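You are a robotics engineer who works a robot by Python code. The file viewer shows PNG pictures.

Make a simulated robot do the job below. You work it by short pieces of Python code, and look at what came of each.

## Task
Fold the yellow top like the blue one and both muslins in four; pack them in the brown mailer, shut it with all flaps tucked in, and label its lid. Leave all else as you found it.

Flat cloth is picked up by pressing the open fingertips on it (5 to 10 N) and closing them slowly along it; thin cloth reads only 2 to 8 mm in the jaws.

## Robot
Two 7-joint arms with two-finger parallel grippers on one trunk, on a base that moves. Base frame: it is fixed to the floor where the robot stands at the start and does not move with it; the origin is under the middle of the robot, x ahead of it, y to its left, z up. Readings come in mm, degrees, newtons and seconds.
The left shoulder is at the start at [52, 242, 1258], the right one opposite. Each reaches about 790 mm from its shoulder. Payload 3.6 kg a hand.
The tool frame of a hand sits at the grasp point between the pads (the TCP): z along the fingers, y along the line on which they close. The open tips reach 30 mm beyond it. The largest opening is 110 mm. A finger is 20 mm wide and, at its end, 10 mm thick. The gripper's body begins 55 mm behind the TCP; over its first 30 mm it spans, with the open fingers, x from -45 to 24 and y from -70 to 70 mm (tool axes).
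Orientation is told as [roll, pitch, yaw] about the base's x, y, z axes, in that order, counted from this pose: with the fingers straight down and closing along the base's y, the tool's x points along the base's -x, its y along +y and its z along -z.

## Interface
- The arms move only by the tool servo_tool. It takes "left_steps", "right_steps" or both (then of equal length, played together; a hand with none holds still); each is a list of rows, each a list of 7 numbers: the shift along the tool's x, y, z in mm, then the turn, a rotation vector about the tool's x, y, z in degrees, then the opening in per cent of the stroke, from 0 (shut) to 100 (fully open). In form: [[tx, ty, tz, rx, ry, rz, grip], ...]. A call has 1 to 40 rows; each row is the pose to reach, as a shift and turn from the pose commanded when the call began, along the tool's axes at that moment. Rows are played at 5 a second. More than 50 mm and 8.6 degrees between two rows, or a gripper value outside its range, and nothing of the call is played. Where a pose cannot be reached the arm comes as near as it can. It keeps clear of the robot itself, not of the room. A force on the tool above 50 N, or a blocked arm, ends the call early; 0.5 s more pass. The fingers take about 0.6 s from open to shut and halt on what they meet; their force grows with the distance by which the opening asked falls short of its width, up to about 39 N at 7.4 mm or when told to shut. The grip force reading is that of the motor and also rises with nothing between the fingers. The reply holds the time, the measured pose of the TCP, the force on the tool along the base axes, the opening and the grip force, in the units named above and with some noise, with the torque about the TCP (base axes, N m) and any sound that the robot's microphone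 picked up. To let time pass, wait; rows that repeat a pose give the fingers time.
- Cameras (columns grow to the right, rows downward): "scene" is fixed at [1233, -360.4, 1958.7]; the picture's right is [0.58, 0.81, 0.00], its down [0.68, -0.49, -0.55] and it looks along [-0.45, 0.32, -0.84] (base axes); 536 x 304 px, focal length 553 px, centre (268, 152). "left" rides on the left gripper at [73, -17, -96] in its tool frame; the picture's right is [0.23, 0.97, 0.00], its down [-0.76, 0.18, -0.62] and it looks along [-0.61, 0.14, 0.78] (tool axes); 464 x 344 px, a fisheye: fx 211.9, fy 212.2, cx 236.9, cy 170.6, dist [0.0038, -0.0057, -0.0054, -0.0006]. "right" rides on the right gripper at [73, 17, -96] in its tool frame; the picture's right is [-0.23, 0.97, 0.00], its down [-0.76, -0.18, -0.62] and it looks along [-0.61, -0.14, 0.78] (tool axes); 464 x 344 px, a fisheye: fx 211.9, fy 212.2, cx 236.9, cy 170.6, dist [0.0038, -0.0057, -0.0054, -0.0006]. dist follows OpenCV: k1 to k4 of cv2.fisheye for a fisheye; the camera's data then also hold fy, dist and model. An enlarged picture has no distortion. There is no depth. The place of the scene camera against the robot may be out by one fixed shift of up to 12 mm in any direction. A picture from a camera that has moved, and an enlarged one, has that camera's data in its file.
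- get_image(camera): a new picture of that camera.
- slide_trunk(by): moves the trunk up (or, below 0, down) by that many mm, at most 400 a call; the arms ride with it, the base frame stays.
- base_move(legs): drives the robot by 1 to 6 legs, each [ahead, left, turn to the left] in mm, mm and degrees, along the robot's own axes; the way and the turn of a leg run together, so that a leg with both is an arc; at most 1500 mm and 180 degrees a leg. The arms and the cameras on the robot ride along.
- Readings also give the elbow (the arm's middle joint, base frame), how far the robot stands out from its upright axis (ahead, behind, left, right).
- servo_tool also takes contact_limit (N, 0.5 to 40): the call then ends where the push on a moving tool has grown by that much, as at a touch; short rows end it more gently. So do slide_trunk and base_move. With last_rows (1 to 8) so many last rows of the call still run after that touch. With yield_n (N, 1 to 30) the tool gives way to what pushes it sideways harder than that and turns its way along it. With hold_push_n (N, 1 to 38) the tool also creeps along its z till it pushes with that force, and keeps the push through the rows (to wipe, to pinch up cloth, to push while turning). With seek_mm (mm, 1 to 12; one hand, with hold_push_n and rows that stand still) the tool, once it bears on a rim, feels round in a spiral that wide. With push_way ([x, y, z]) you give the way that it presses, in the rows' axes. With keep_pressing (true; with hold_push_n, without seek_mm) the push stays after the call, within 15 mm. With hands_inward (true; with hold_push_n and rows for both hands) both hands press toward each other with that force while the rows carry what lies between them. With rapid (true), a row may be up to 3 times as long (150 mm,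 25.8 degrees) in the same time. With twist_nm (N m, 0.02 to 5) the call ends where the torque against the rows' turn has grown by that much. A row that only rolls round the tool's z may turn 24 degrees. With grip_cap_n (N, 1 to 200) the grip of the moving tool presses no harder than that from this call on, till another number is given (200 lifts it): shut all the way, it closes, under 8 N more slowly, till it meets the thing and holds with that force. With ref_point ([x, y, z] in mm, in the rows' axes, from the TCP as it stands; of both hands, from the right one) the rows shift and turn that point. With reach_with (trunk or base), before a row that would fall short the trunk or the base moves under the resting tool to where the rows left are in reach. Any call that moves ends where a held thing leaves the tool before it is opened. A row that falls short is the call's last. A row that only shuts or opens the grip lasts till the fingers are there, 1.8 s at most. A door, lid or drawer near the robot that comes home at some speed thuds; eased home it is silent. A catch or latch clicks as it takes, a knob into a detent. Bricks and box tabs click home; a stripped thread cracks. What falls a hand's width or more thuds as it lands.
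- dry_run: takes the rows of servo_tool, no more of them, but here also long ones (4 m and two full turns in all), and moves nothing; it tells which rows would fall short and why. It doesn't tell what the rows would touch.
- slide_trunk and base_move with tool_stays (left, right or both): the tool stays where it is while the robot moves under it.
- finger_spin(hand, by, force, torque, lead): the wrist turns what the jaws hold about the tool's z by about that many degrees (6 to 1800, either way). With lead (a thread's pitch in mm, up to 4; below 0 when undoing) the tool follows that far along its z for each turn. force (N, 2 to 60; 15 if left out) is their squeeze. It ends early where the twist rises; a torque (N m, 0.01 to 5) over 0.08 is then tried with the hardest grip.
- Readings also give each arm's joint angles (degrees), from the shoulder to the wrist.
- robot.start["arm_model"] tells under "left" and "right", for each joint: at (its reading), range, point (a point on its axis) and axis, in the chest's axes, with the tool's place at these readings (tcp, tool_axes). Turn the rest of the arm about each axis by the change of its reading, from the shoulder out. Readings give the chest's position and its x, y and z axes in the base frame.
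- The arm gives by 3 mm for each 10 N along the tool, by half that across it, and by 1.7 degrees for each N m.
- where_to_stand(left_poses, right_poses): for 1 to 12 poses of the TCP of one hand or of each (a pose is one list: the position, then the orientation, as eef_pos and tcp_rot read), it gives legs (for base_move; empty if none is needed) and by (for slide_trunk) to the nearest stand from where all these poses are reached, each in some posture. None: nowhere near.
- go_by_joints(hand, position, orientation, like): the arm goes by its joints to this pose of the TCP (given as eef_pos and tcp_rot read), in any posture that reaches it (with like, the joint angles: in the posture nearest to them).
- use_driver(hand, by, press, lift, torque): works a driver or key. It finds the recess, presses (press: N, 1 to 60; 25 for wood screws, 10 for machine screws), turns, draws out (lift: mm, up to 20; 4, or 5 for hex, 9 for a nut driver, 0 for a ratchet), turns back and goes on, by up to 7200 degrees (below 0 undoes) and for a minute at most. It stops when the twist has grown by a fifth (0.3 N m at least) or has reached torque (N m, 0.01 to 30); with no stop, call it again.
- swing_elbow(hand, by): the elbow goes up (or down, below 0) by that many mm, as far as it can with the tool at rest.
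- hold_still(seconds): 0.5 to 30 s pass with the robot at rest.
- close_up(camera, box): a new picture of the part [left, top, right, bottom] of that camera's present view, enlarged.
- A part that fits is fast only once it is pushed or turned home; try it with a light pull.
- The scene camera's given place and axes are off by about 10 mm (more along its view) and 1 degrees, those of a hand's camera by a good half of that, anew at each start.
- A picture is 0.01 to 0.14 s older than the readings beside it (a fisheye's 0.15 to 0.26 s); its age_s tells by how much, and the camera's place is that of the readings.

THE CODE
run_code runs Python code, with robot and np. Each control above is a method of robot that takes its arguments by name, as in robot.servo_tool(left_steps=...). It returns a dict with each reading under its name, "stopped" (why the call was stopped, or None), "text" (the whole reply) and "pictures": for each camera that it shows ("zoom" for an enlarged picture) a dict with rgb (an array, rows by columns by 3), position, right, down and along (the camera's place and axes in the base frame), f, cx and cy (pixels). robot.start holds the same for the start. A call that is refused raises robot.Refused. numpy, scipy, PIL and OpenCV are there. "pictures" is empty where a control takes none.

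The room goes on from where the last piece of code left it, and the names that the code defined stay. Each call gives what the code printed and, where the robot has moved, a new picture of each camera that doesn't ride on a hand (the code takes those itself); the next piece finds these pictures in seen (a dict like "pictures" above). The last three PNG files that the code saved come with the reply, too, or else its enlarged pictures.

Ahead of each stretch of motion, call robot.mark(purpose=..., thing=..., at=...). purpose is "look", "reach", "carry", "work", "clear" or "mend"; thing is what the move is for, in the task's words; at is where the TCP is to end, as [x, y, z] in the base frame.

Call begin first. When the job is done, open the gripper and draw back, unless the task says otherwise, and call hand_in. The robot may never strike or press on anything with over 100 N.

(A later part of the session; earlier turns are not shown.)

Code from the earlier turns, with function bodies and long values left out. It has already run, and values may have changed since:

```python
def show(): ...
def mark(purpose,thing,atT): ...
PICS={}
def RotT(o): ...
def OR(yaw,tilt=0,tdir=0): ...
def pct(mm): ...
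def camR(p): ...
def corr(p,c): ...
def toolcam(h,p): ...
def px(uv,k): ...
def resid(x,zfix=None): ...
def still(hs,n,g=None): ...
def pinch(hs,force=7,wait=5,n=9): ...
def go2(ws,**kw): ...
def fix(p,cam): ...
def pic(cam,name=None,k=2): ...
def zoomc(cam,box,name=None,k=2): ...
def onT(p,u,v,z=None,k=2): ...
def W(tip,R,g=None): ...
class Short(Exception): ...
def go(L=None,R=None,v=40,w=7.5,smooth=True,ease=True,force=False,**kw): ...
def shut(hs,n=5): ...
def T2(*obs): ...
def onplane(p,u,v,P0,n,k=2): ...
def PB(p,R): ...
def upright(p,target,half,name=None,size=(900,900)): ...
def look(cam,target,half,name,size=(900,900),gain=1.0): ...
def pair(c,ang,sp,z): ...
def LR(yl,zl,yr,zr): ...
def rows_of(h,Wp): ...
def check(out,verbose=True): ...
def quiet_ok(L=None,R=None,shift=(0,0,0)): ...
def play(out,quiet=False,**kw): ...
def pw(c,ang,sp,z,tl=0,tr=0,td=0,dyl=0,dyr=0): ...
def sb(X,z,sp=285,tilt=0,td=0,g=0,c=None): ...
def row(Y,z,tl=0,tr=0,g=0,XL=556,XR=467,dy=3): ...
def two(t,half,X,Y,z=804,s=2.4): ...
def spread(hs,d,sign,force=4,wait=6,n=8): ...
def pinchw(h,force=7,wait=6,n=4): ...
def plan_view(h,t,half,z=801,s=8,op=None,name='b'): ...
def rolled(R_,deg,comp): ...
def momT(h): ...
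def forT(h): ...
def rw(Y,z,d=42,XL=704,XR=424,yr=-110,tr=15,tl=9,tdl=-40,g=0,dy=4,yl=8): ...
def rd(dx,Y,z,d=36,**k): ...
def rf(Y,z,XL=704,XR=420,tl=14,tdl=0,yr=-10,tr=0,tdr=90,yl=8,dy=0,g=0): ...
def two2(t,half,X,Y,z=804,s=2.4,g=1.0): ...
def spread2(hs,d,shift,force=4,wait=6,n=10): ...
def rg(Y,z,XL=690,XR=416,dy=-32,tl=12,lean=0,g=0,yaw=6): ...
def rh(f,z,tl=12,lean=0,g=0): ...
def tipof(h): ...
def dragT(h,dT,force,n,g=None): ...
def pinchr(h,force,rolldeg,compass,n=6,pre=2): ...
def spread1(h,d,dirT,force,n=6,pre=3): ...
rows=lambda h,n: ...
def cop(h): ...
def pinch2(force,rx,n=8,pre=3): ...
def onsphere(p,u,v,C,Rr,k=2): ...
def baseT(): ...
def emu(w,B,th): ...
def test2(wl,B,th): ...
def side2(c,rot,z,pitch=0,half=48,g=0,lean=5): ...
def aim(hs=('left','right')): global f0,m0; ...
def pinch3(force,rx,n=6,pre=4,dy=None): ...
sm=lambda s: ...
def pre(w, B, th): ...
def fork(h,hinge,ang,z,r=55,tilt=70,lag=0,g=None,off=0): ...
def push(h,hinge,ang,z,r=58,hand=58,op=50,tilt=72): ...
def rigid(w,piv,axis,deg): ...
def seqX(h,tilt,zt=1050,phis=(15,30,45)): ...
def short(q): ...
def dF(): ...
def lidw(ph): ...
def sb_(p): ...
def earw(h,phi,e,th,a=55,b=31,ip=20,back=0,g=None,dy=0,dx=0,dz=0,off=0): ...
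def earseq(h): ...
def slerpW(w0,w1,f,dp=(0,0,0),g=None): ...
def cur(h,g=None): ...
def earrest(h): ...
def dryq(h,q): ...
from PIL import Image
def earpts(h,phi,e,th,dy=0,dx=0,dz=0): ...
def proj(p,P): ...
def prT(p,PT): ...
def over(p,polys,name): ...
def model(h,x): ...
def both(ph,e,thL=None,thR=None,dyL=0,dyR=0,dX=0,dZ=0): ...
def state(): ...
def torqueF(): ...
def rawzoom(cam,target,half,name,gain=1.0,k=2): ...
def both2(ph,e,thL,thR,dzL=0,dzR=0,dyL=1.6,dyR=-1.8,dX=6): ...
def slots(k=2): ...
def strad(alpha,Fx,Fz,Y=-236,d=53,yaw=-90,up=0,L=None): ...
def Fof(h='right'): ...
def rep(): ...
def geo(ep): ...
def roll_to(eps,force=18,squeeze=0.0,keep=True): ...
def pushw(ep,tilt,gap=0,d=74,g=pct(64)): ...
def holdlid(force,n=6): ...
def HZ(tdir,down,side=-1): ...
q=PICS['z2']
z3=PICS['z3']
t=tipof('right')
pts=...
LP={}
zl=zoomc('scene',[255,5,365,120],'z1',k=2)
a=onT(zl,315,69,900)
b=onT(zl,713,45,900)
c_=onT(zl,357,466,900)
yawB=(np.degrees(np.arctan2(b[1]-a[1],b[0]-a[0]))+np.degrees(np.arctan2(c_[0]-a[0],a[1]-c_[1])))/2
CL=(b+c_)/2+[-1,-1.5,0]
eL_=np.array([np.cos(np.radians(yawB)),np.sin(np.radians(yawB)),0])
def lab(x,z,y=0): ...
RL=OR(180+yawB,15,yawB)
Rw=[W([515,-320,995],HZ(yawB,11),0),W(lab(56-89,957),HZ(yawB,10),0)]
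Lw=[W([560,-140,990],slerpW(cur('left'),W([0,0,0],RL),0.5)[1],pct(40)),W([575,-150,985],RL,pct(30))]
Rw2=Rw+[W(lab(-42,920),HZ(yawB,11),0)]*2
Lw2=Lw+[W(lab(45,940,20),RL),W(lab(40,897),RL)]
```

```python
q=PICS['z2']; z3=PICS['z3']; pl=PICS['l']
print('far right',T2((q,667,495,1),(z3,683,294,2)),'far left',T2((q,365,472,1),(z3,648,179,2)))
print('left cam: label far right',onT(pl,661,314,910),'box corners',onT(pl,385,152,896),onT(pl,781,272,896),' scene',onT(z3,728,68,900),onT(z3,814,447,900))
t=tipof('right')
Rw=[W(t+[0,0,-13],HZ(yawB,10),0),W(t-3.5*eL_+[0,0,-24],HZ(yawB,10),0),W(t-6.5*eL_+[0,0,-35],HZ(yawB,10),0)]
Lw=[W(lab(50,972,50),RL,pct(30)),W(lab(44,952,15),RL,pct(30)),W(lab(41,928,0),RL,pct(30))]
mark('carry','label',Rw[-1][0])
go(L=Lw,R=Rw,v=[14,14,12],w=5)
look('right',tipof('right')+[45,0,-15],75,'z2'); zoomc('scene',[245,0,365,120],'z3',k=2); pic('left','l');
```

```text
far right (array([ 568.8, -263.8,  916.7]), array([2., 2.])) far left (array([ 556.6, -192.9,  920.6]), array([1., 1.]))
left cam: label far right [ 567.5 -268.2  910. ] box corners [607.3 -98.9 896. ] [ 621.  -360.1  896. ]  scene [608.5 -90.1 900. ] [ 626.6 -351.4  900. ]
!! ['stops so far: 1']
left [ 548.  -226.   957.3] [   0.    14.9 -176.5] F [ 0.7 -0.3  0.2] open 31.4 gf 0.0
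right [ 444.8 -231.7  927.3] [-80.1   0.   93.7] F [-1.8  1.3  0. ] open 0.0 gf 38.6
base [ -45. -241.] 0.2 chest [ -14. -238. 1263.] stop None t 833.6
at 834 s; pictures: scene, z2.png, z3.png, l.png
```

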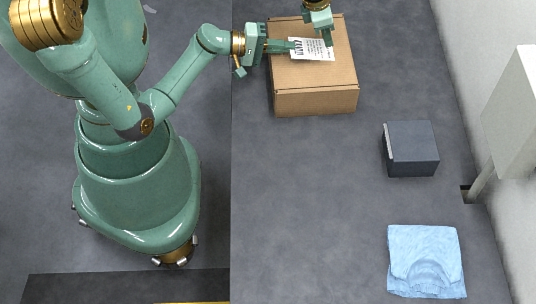

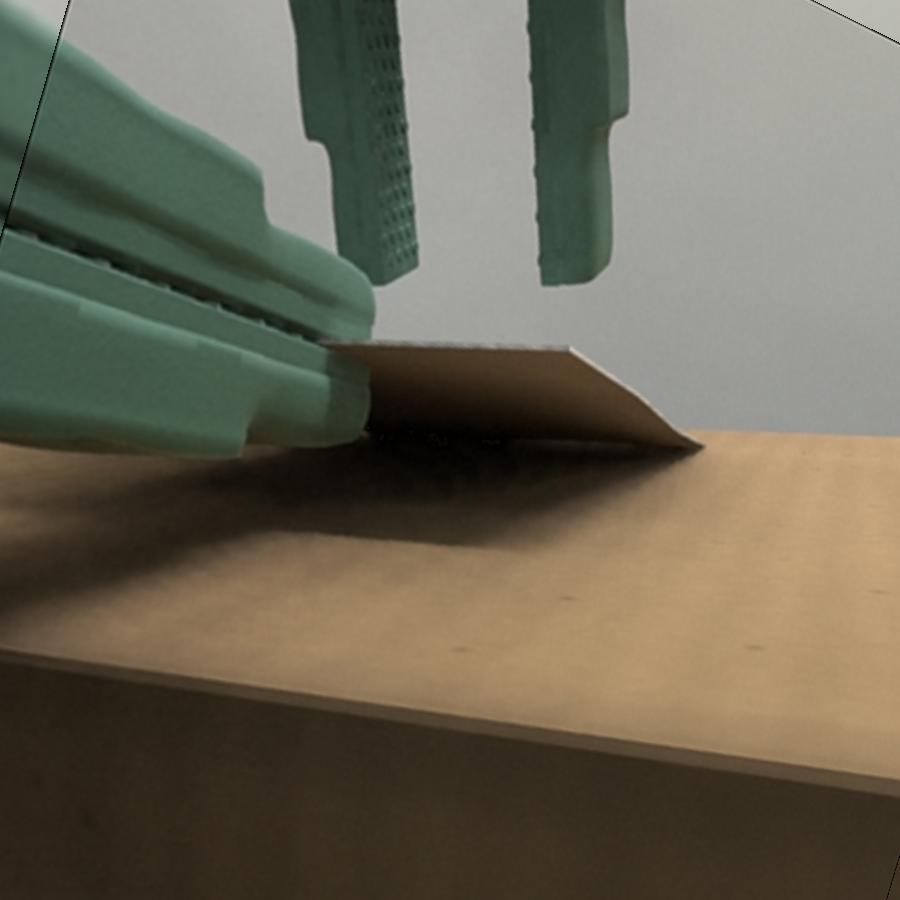

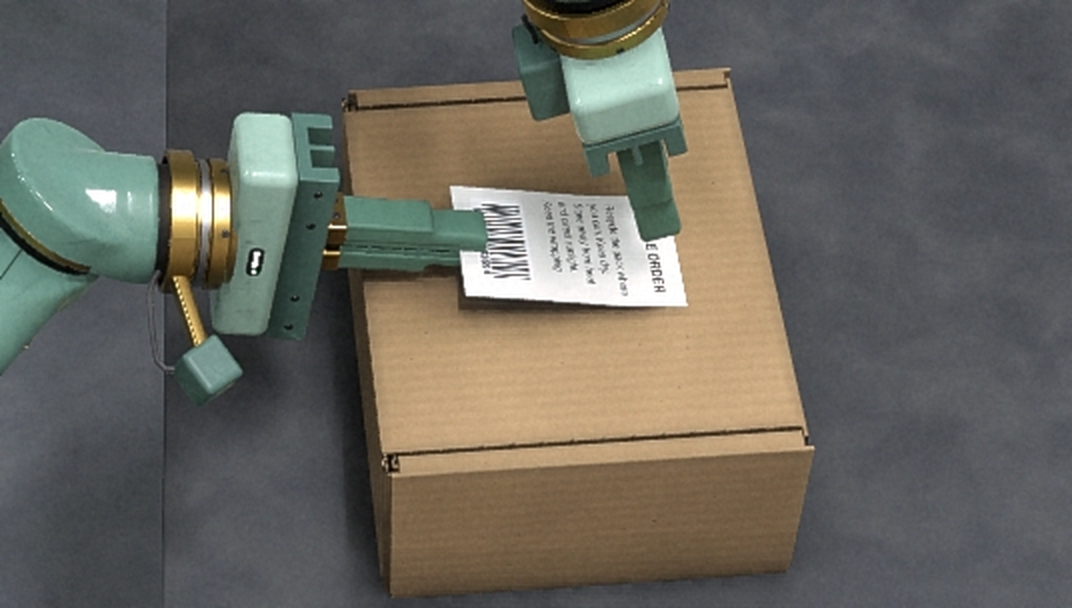

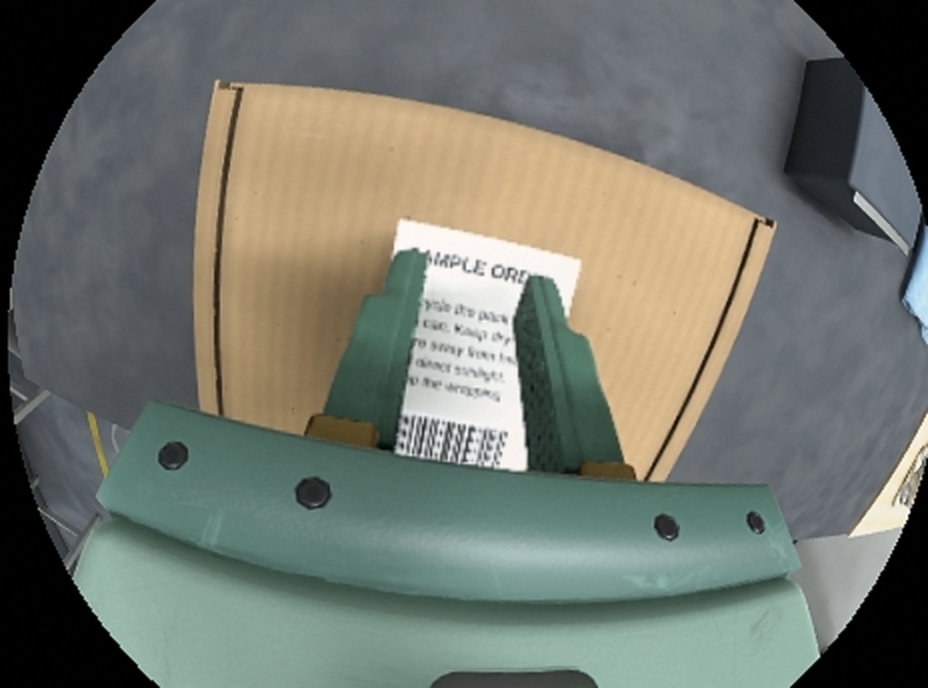

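```python
pl=PICS['l']; a=onT(pl,399,219,897); b=onT(pl,580,259,897); FE=(a+b)/2; print(a,b,FE,np.linalg.norm(a-b))
tl_=np.array([FE[0],FE[1],0])-3*eL_
t=tipof('right')
mark('work','label, pressed on the lid',tl_+[-8,0,928])
go(L=[W(tl_+[0,0,914],RL),W(tl_+[0,0,905],RL)],R=[W(t+[0.3,0,-2],cur('right')[1],0),W(t+[1,0,-3.5],cur('right')[1],0)],v=[12,6])
holdlid(10,n=6)
look('right',tipof('right')+[45,0,-15],75,'z2'); zoomc('scene',[245,0,365,120],'z3',k=2);
```

```text
[ 565.  -194.8  897. ] [ 569.4 -268.6  897. ] [ 567.2 -231.7  897. ] 73.93104895779581
!! ['stops so far: 1']
left [ 556.3 -232.6  934.2] [ 1.000e-01  1.500e+01 -1.765e+02] F [ 0.2 -0.3  0.3] open 31.4 gf 0.1
right [ 445.6 -231.8  923.8] [-80.1   0.   93.7] F [-1.8  1.1  0. ] open 0.0 gf 38.9
base [ -45. -241.] 0.2 chest [ -14. -238. 1263.] stop None t 834.9
left [ 556.3 -232.5  929.2] [   0.2   15.  -176.5] F [-1.8  1.6  9. ] open 31.1 gf 0.1
right [ 445.7 -231.9  923.9] [-80.1  -0.3  93.7] F [-0.5 -0.1 -0.1] open 0.0 gf 38.7
base [ -45. -241.] 0.2 chest [ -15. -238. 1263.] stop None t 836.2
[ 564.1 -232.1  900.2] [-0.01  0.15 -0.02]
at 836 s; pictures: scene, z2.png, z3.png
```

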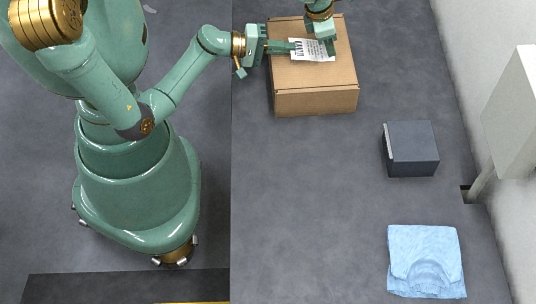

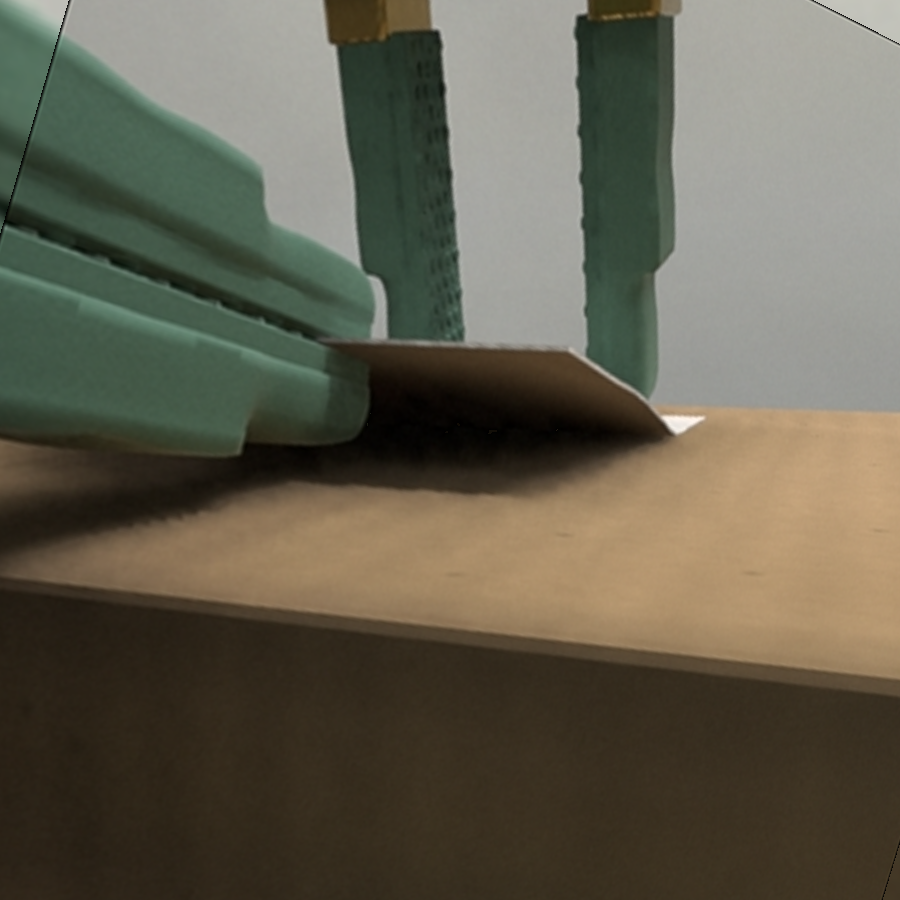

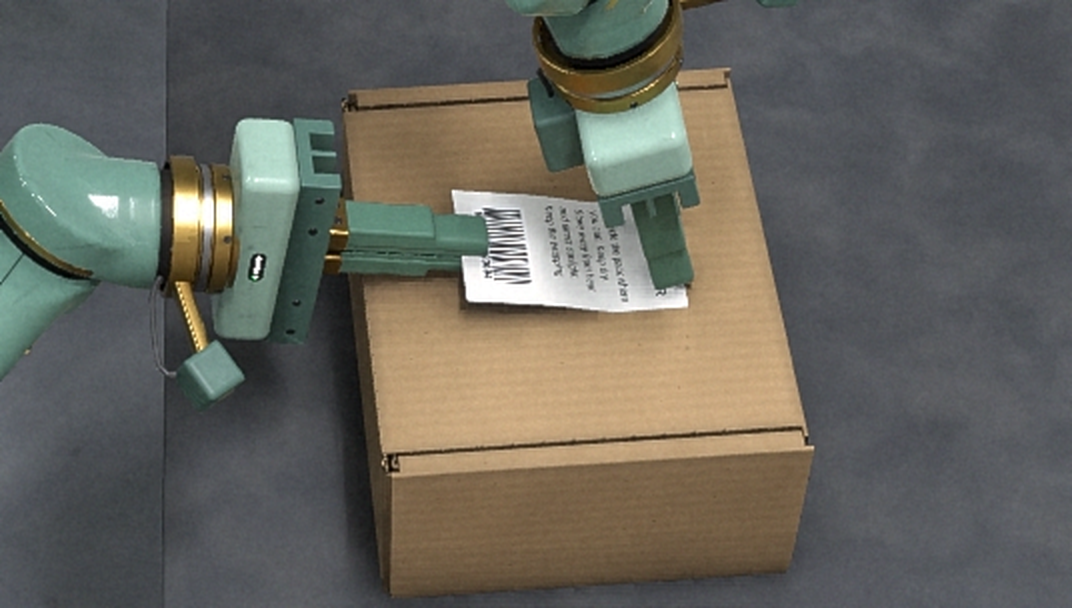

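```python
c=cur('right'); t=tipof('right'); zt=c[1][:,2]
mark('clear','label',lab(-141,878))
go(R=[W(t+[0,0,0.5],c[1],pct(6)),W(t-22*zt+[0,0,1],c[1],pct(7))],v=[3,9],ease=False)
look('right',lab(-20,905),70,'z2');
```

```text
!! ['left_still pressing with: 10', 'stops so far: 1']
left [ 555.8 -234.1  929.3] [   0.3   15.1 -176.5] F [-1.1 -1.1 10.3] open 31.4 gf 0.8
right [ 424.3 -233.6  928. ] [-80.1   0.2  93.7] F [-2.   1.5  0. ] open 5.9 gf 0.0
base [ -45. -241.] 0.2 chest [ -15. -238. 1263.] stop None t 837.9
at 838 s; pictures: scene, z2.png
```

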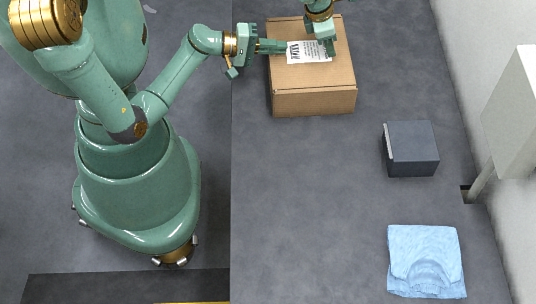

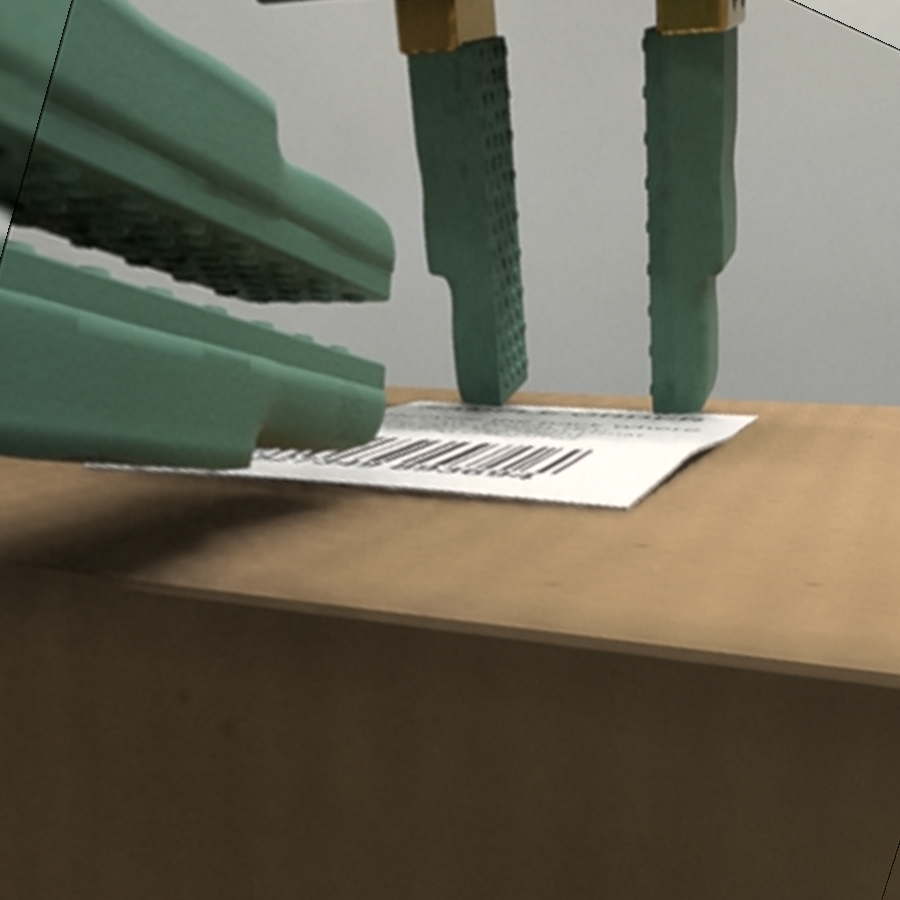

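```python
q=PICS['z2']; zs=zoomc('scene',[245,0,365,120],'z3',k=2)
fr=np.mean([onT(q,300,608,901,k=1),onT(q,700,657,901,k=1)],0); print('front edge by right cam',fr.round(1),'in lid axes',((fr-CL)@eL_).round(1))
print('scene',onT(zs,345,105,900),onT(zs,386,465,900))
c=cur('right')
mark('reach','brown mailer, its front, to steady it',lab(-138,880))
go(R=[W(lab(-113,928),c[1],pct(4)),W(lab(-119,895),c[1],0),W(lab(-114,876),c[1],0)],v=18)
go(R=[W(lab(-101,875),c[1],0)],v=2.5,ease=False,contact_limit=2.0)
print(((tipof('right')-CL)@eL_).round(1))
zoomc('scene',[245,0,365,120],'z3',k=2);
```

```text
front edge by right cam [ 416.4 -269.2  901. ] in lid axes -100.7
scene [ 403.7 -113.7  900. ] [ 419.7 -358.5  900. ]
!! ['left_still pressing with: 10', 'stops so far: 1']
left [ 555.9 -234.   929.3] [   0.4   15.1 -176.5] F [-1.  -1.3  9.9] open 31.4 gf 0.2
right [ 371.9 -236.6  881.7] [-80.4   0.2  93.7] F [-2.   1.8  0. ] open 0.0 gf 30.0
base [ -45. -241.] 0.2 chest [ -16. -238. 1263.] stop None t 839.8
!! ['left_still pressing with: 10', 'stops so far: 1', "stopped in row 5 (right hand): the force on the tool changed by as much as was asked; the commanded pose now lies on the row's line, as far along as the tool got"]
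left [ 555.9 -234.   929.3] [   0.4   15.1 -176.5] F [-0.7 -1.1 10.1] open 31.4 gf 0.6
right [ 377.3 -235.6  880.7] [-80.3   0.2  93.8] F [-2.6  1.3 -0.3] open 0.0 gf 30.4
base [ -45. -241.] 0.2 chest [ -16. -238. 1263.] stop stopped in row 5 (right hand): the force on the tool changed by as much as was asked; the commanded pose now lies on the row's line, as far along as the tool got t 841.2
-108.2
at 841 s; pictures: scene, z3.png
```

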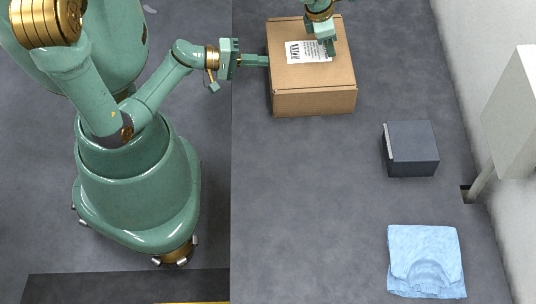

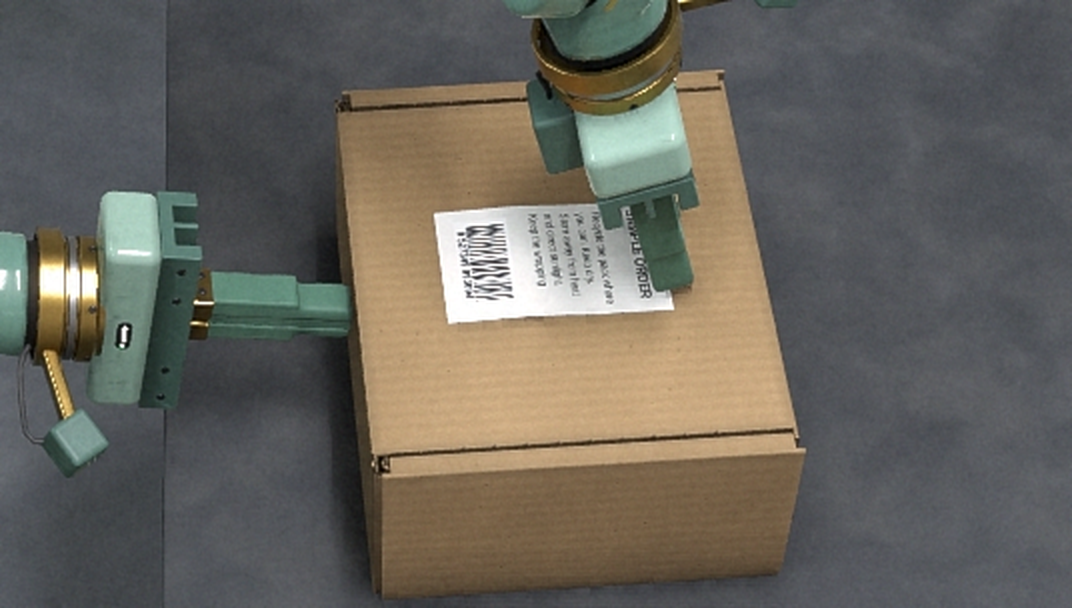

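```python
mark('work','label, smoothed on the lid',cur('left')[0]-eL_*100)
def labelpos(name='z3'):
    z_=zoomc('scene',[245,0,365,120],name,k=2); return z_
r=dragT('left',-eL_*14,9,4); show(); print(tipof('left').round(1))
labelpos();
```

```text
left [ 544.3 -233.1  929.6] [   0.4   15.6 -176.1] F [ 4.3 -0.6  7.4] open 31.4 gf 0.1
right [ 376.8 -235.5  880.5] [-80.3   0.2  93.7] F [-3.9  1.7  0.4] open 0.0 gf 29.9
base [ -45. -241.] 0.2 chest [ -15. -238. 1263.] stop None t 842.4
[ 552.4 -232.7  900.7]
at 842 s; pictures: scene, z3.png
```

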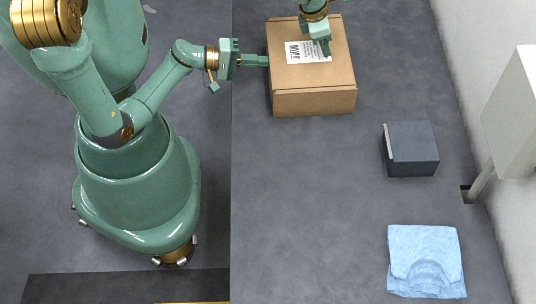

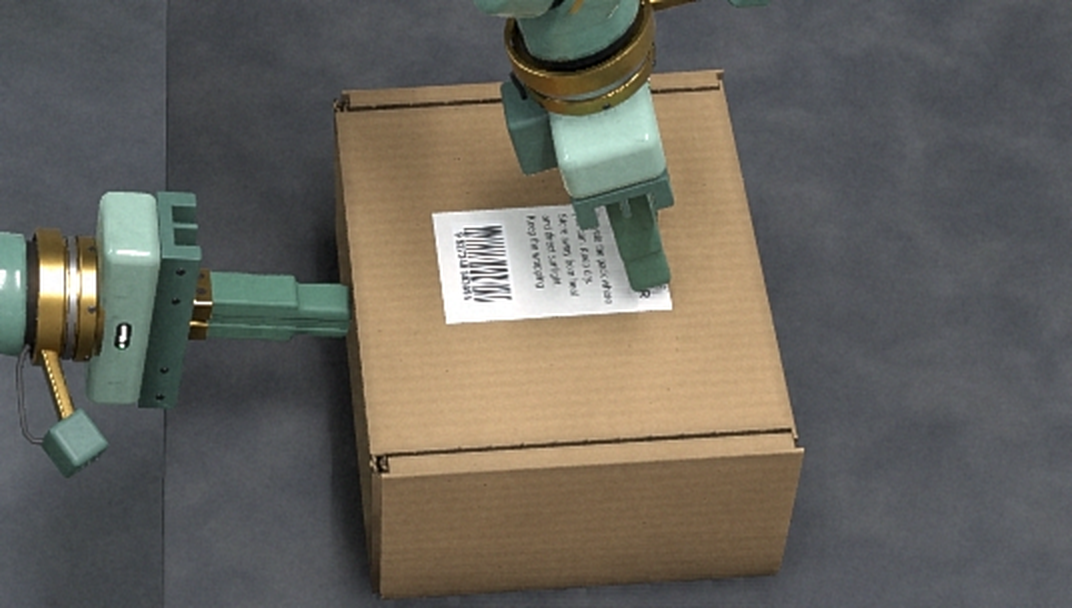

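```python
r=dragT('left',-eL_*91,10,20); show(); print(tipof('left').round(1), r['text'].split('\n')[-2:])
labelpos(); pic('left','l');
```

```text
left [ 453.7 -239.2  930.6] [   0.5   15.6 -176. ] F [ 5.7 -0.2  9.9] open 31.4 gf 0.1
right [ 376.5 -235.4  880.2] [-80.3   0.2  93.8] F [-5.9  2.3 -0.4] open 0.0 gf 30.1
base [ -45. -241.] 0.2 chest [ -15. -238. 1263.] stop None t 847.0
[ 461.8 -238.9  901.7] ['chest axes: [[0.5566, 0.8262, -0.0873], [-0.8294, 0.5587, -0.0002], [0.0486, 0.0725, 0.9962]]', 'stops so far: 1']
at 847 s; pictures: scene, z3.png, l.png
```

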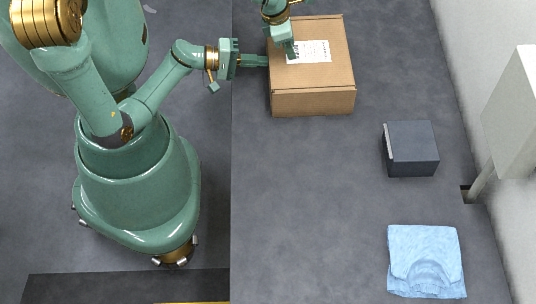

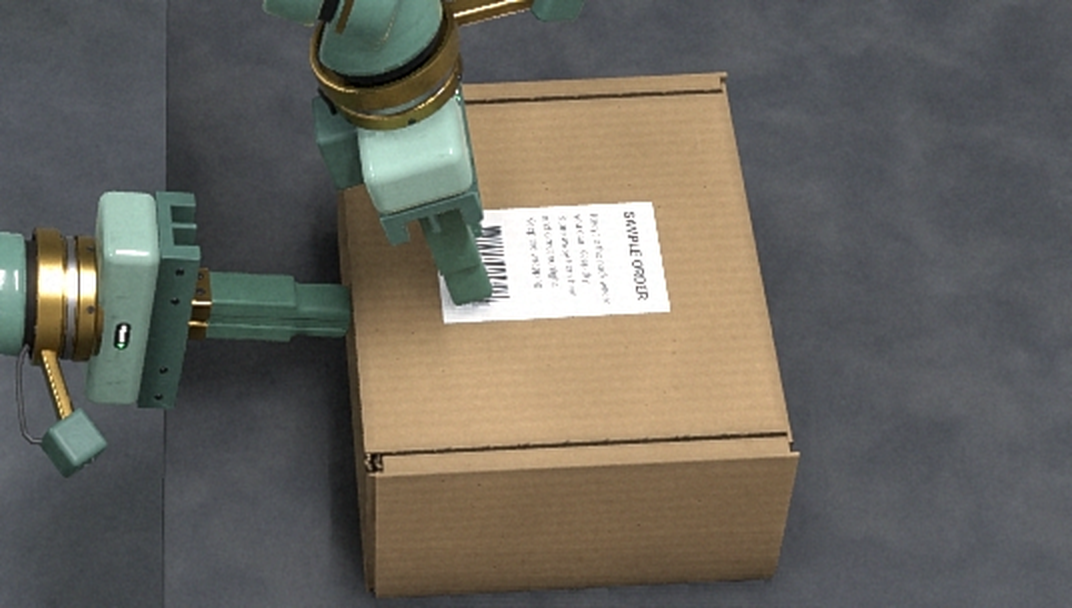

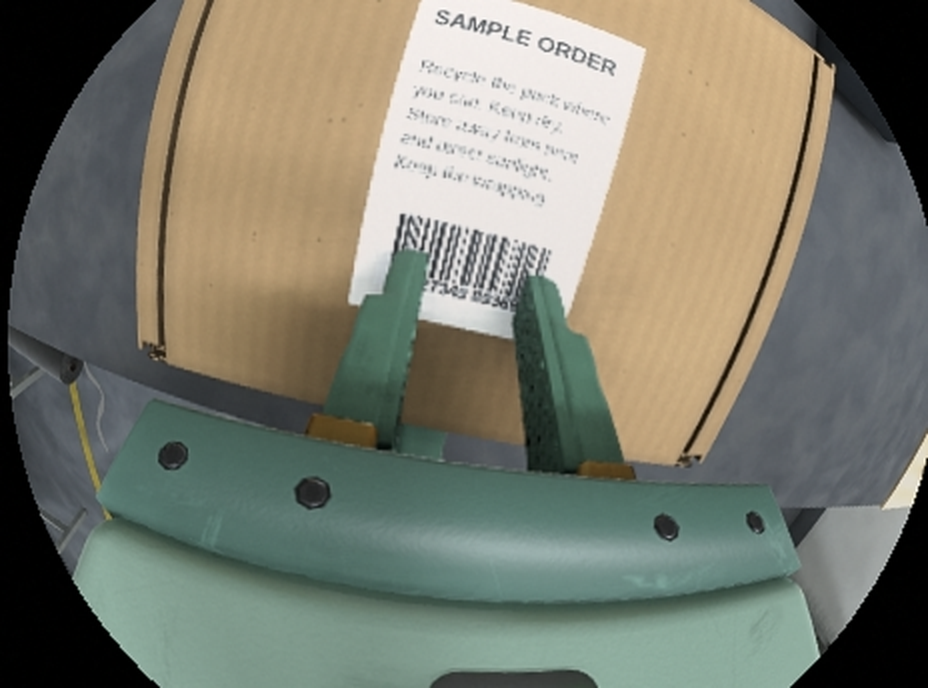

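```python
cl=cur('left'); cr=cur('right'); tl=tipof('left'); tr=tipof('right')
Lw=[W(tl+[0,0,25],cl[1],pct(34)),W([400,-60,1020],OR(183,18,3),100)]
Rw=[W(tr-eL_*16+[0,0,3],cr[1],pct(8)),W([345,-330,945],HZ(12,12),100)]
mark('clear','brown mailer',Rw[-1][0])
go(L=Lw,R=Rw,v=[14,32],w=6)
look('right',lab(-5,901),80,'z2'); look('right',lab(-100,850,-128),70,'z1',gain=1.3); look('left',lab(-100,850,128),80,'z3',gain=1.3);
```

```text
!! ['stops so far: 1']
left [ 390.5  -61.1 1045.6] [  -0.4   17.4 -177.2] F [ 0.1 -0.4  0.3] open 109.8 gf 0.0
right [ 317.1 -336.7  951.7] [-78.   -0.3 101.7] F [-1.6  1.5 -0.1] open 109.5 gf 0.1
base [ -45. -241.] 0.2 chest [ -15. -238. 1264.] stop None t 850.3
at 850 s; pictures: scene, z2.png, z1.png, z3.png
```

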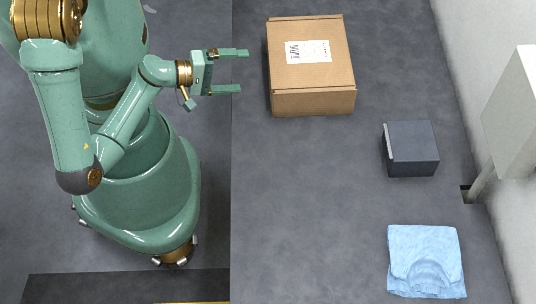

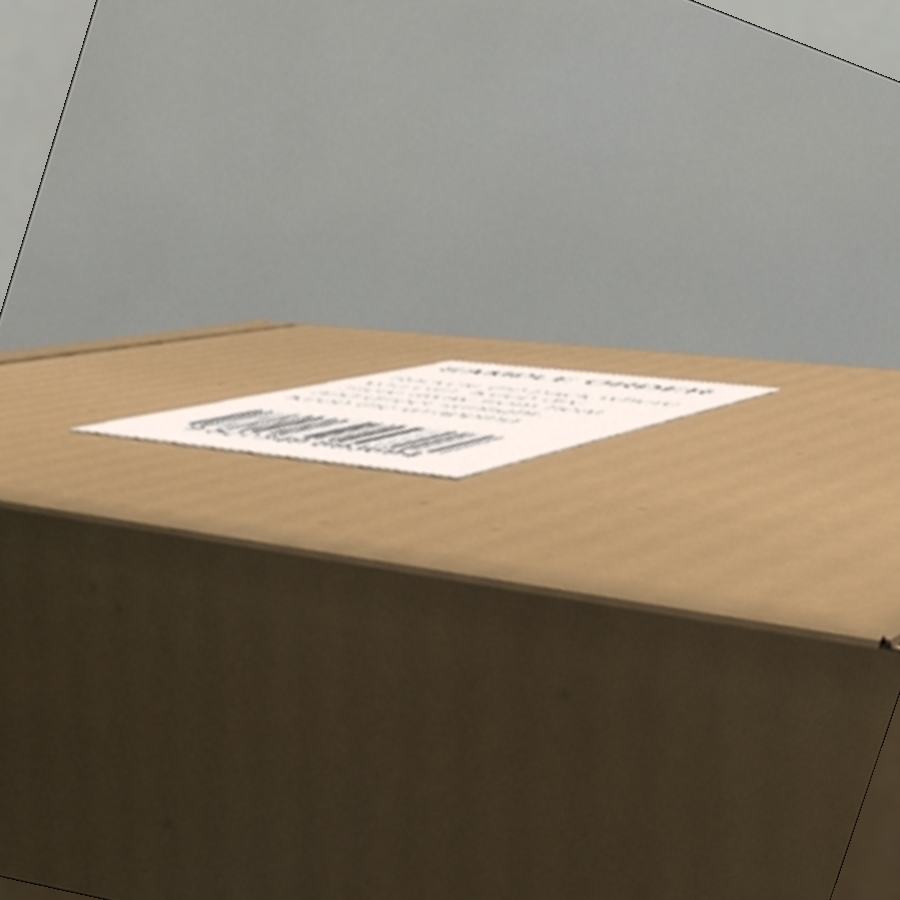

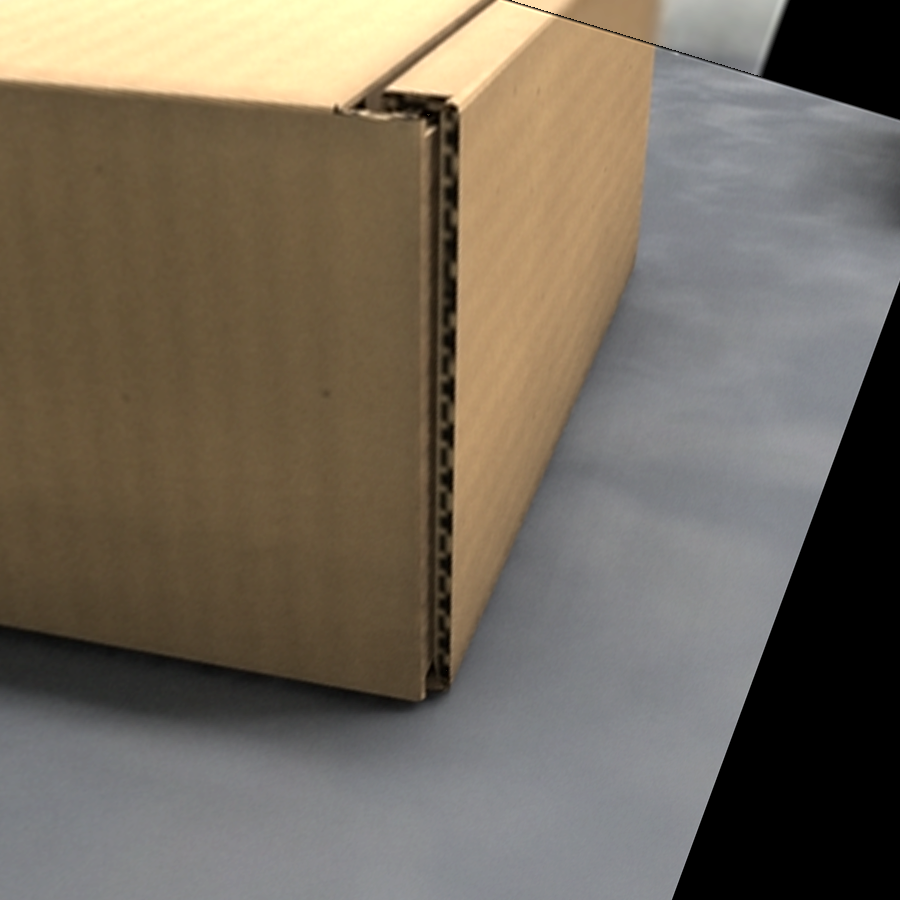

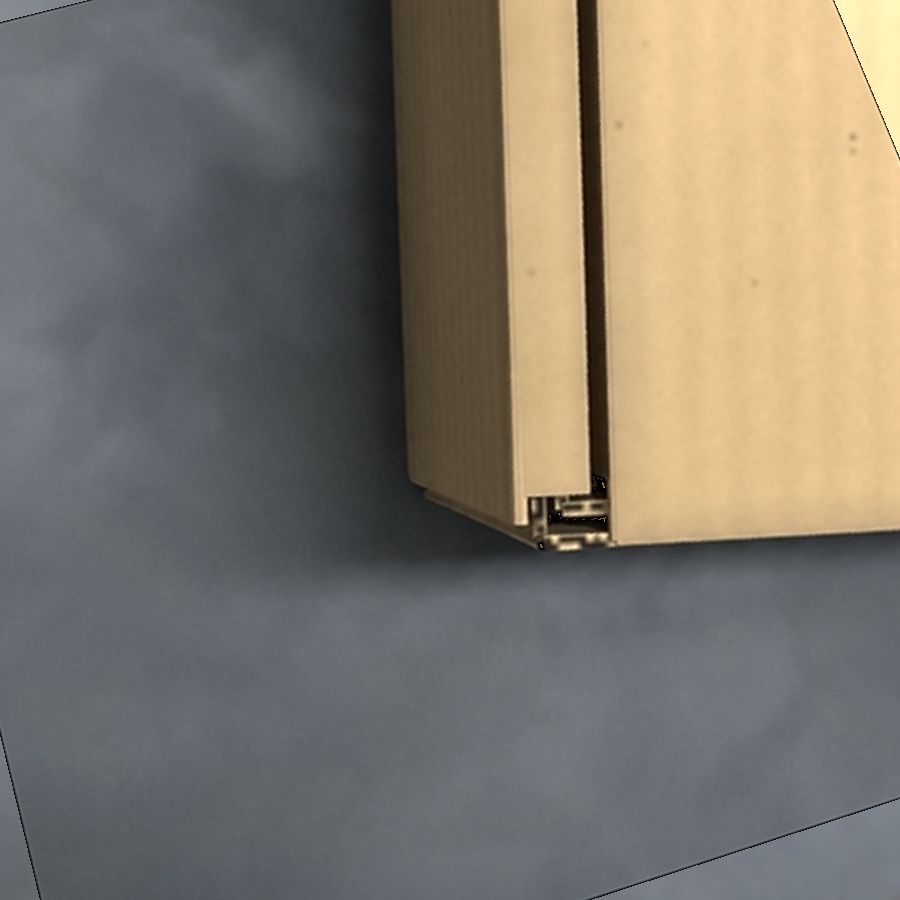

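```python
a=robot.start['pictures']['scene']['rgb']; b=robot.get_image(camera='scene')['pictures']['scene']['rgb']
im=np.vstack([a,b]); Image.fromarray(im).resize((im.shape[1]*2,im.shape[0]*2),Image.LANCZOS).save('cmp.png')
zoomc('scene',[245,0,375,125],'z3',k=2); show()
```

```text
left [ 390.5  -61.1 1045.6] [  -0.4   17.4 -177.2] F [ 0.1 -0.4  0.3] open 109.8 gf 0.0
right [ 317.1 -336.7  951.7] [-78.   -0.3 101.7] F [-1.6  1.5 -0.1] open 109.5 gf 0.1
base [ -45. -241.] 0.2 chest [ -15. -238. 1264.] stop None t 850.3
at 850 s; pictures: cmp.png, z3.png
```

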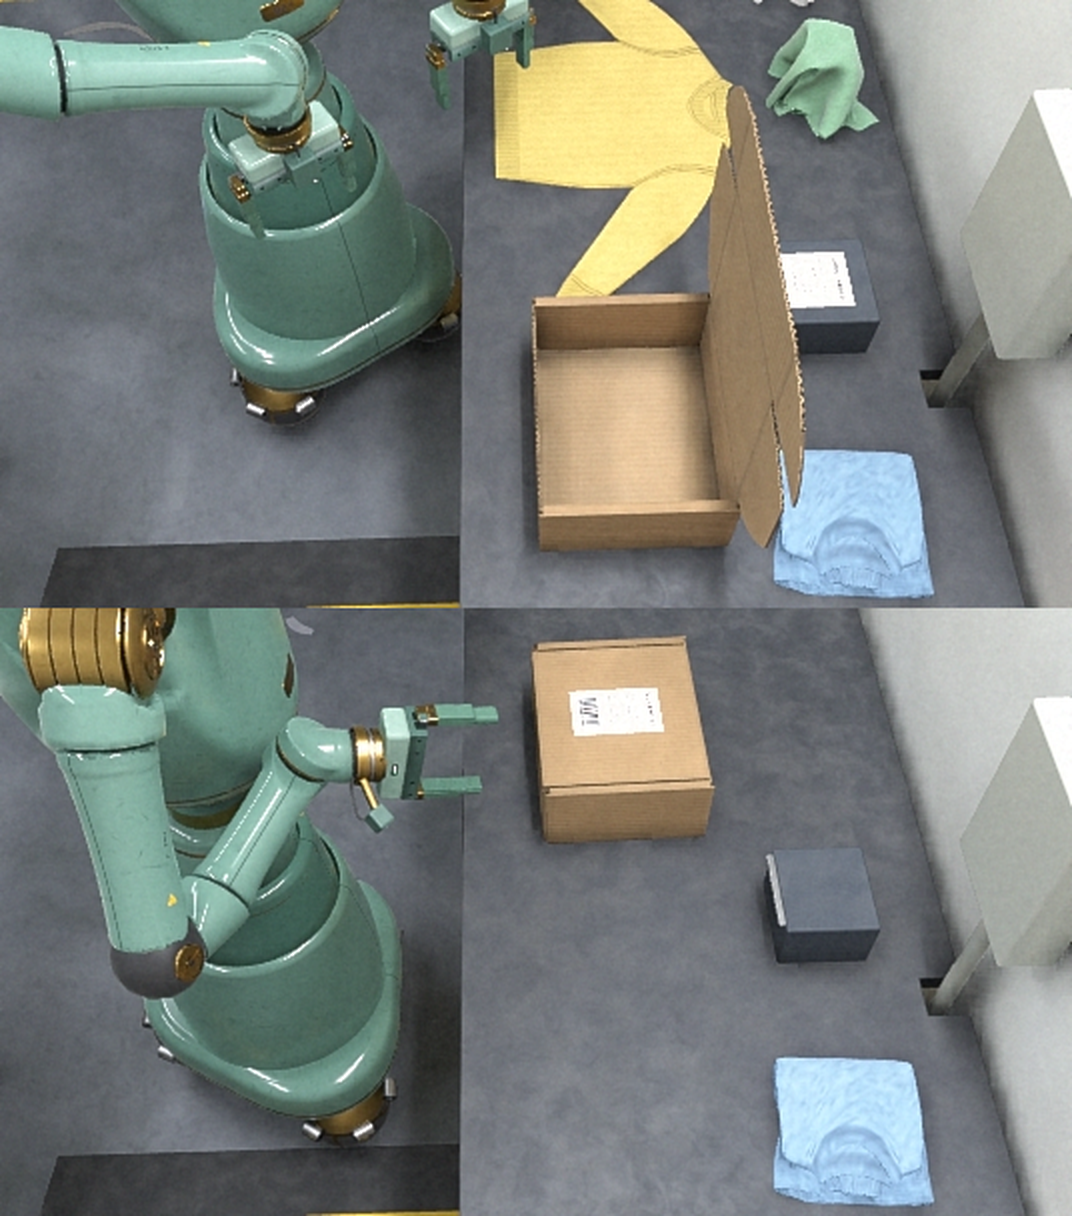

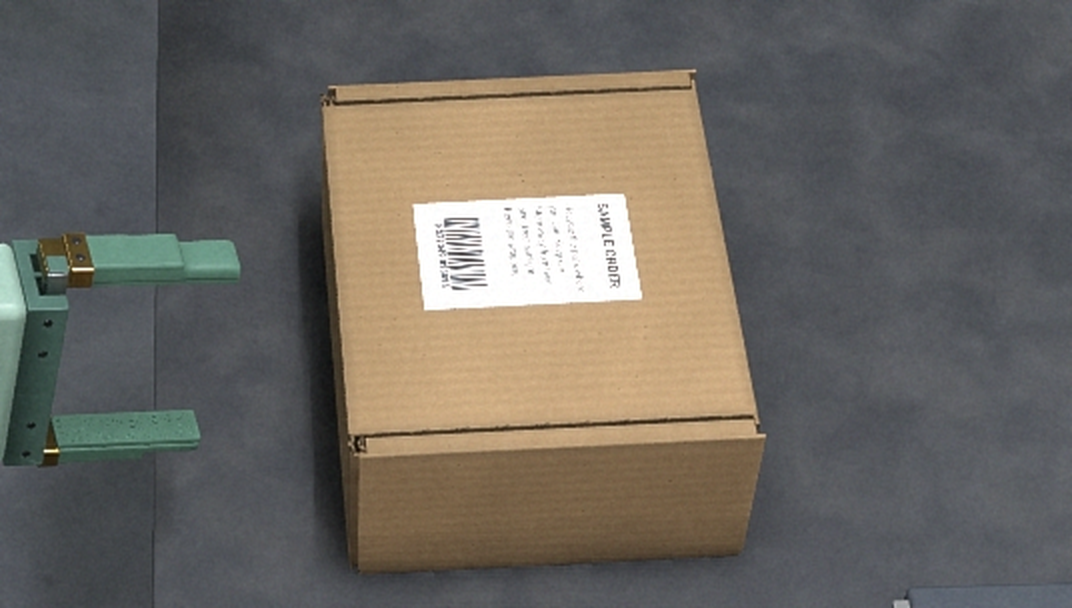

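Request:
hand_in()

```text
Handed in.
```

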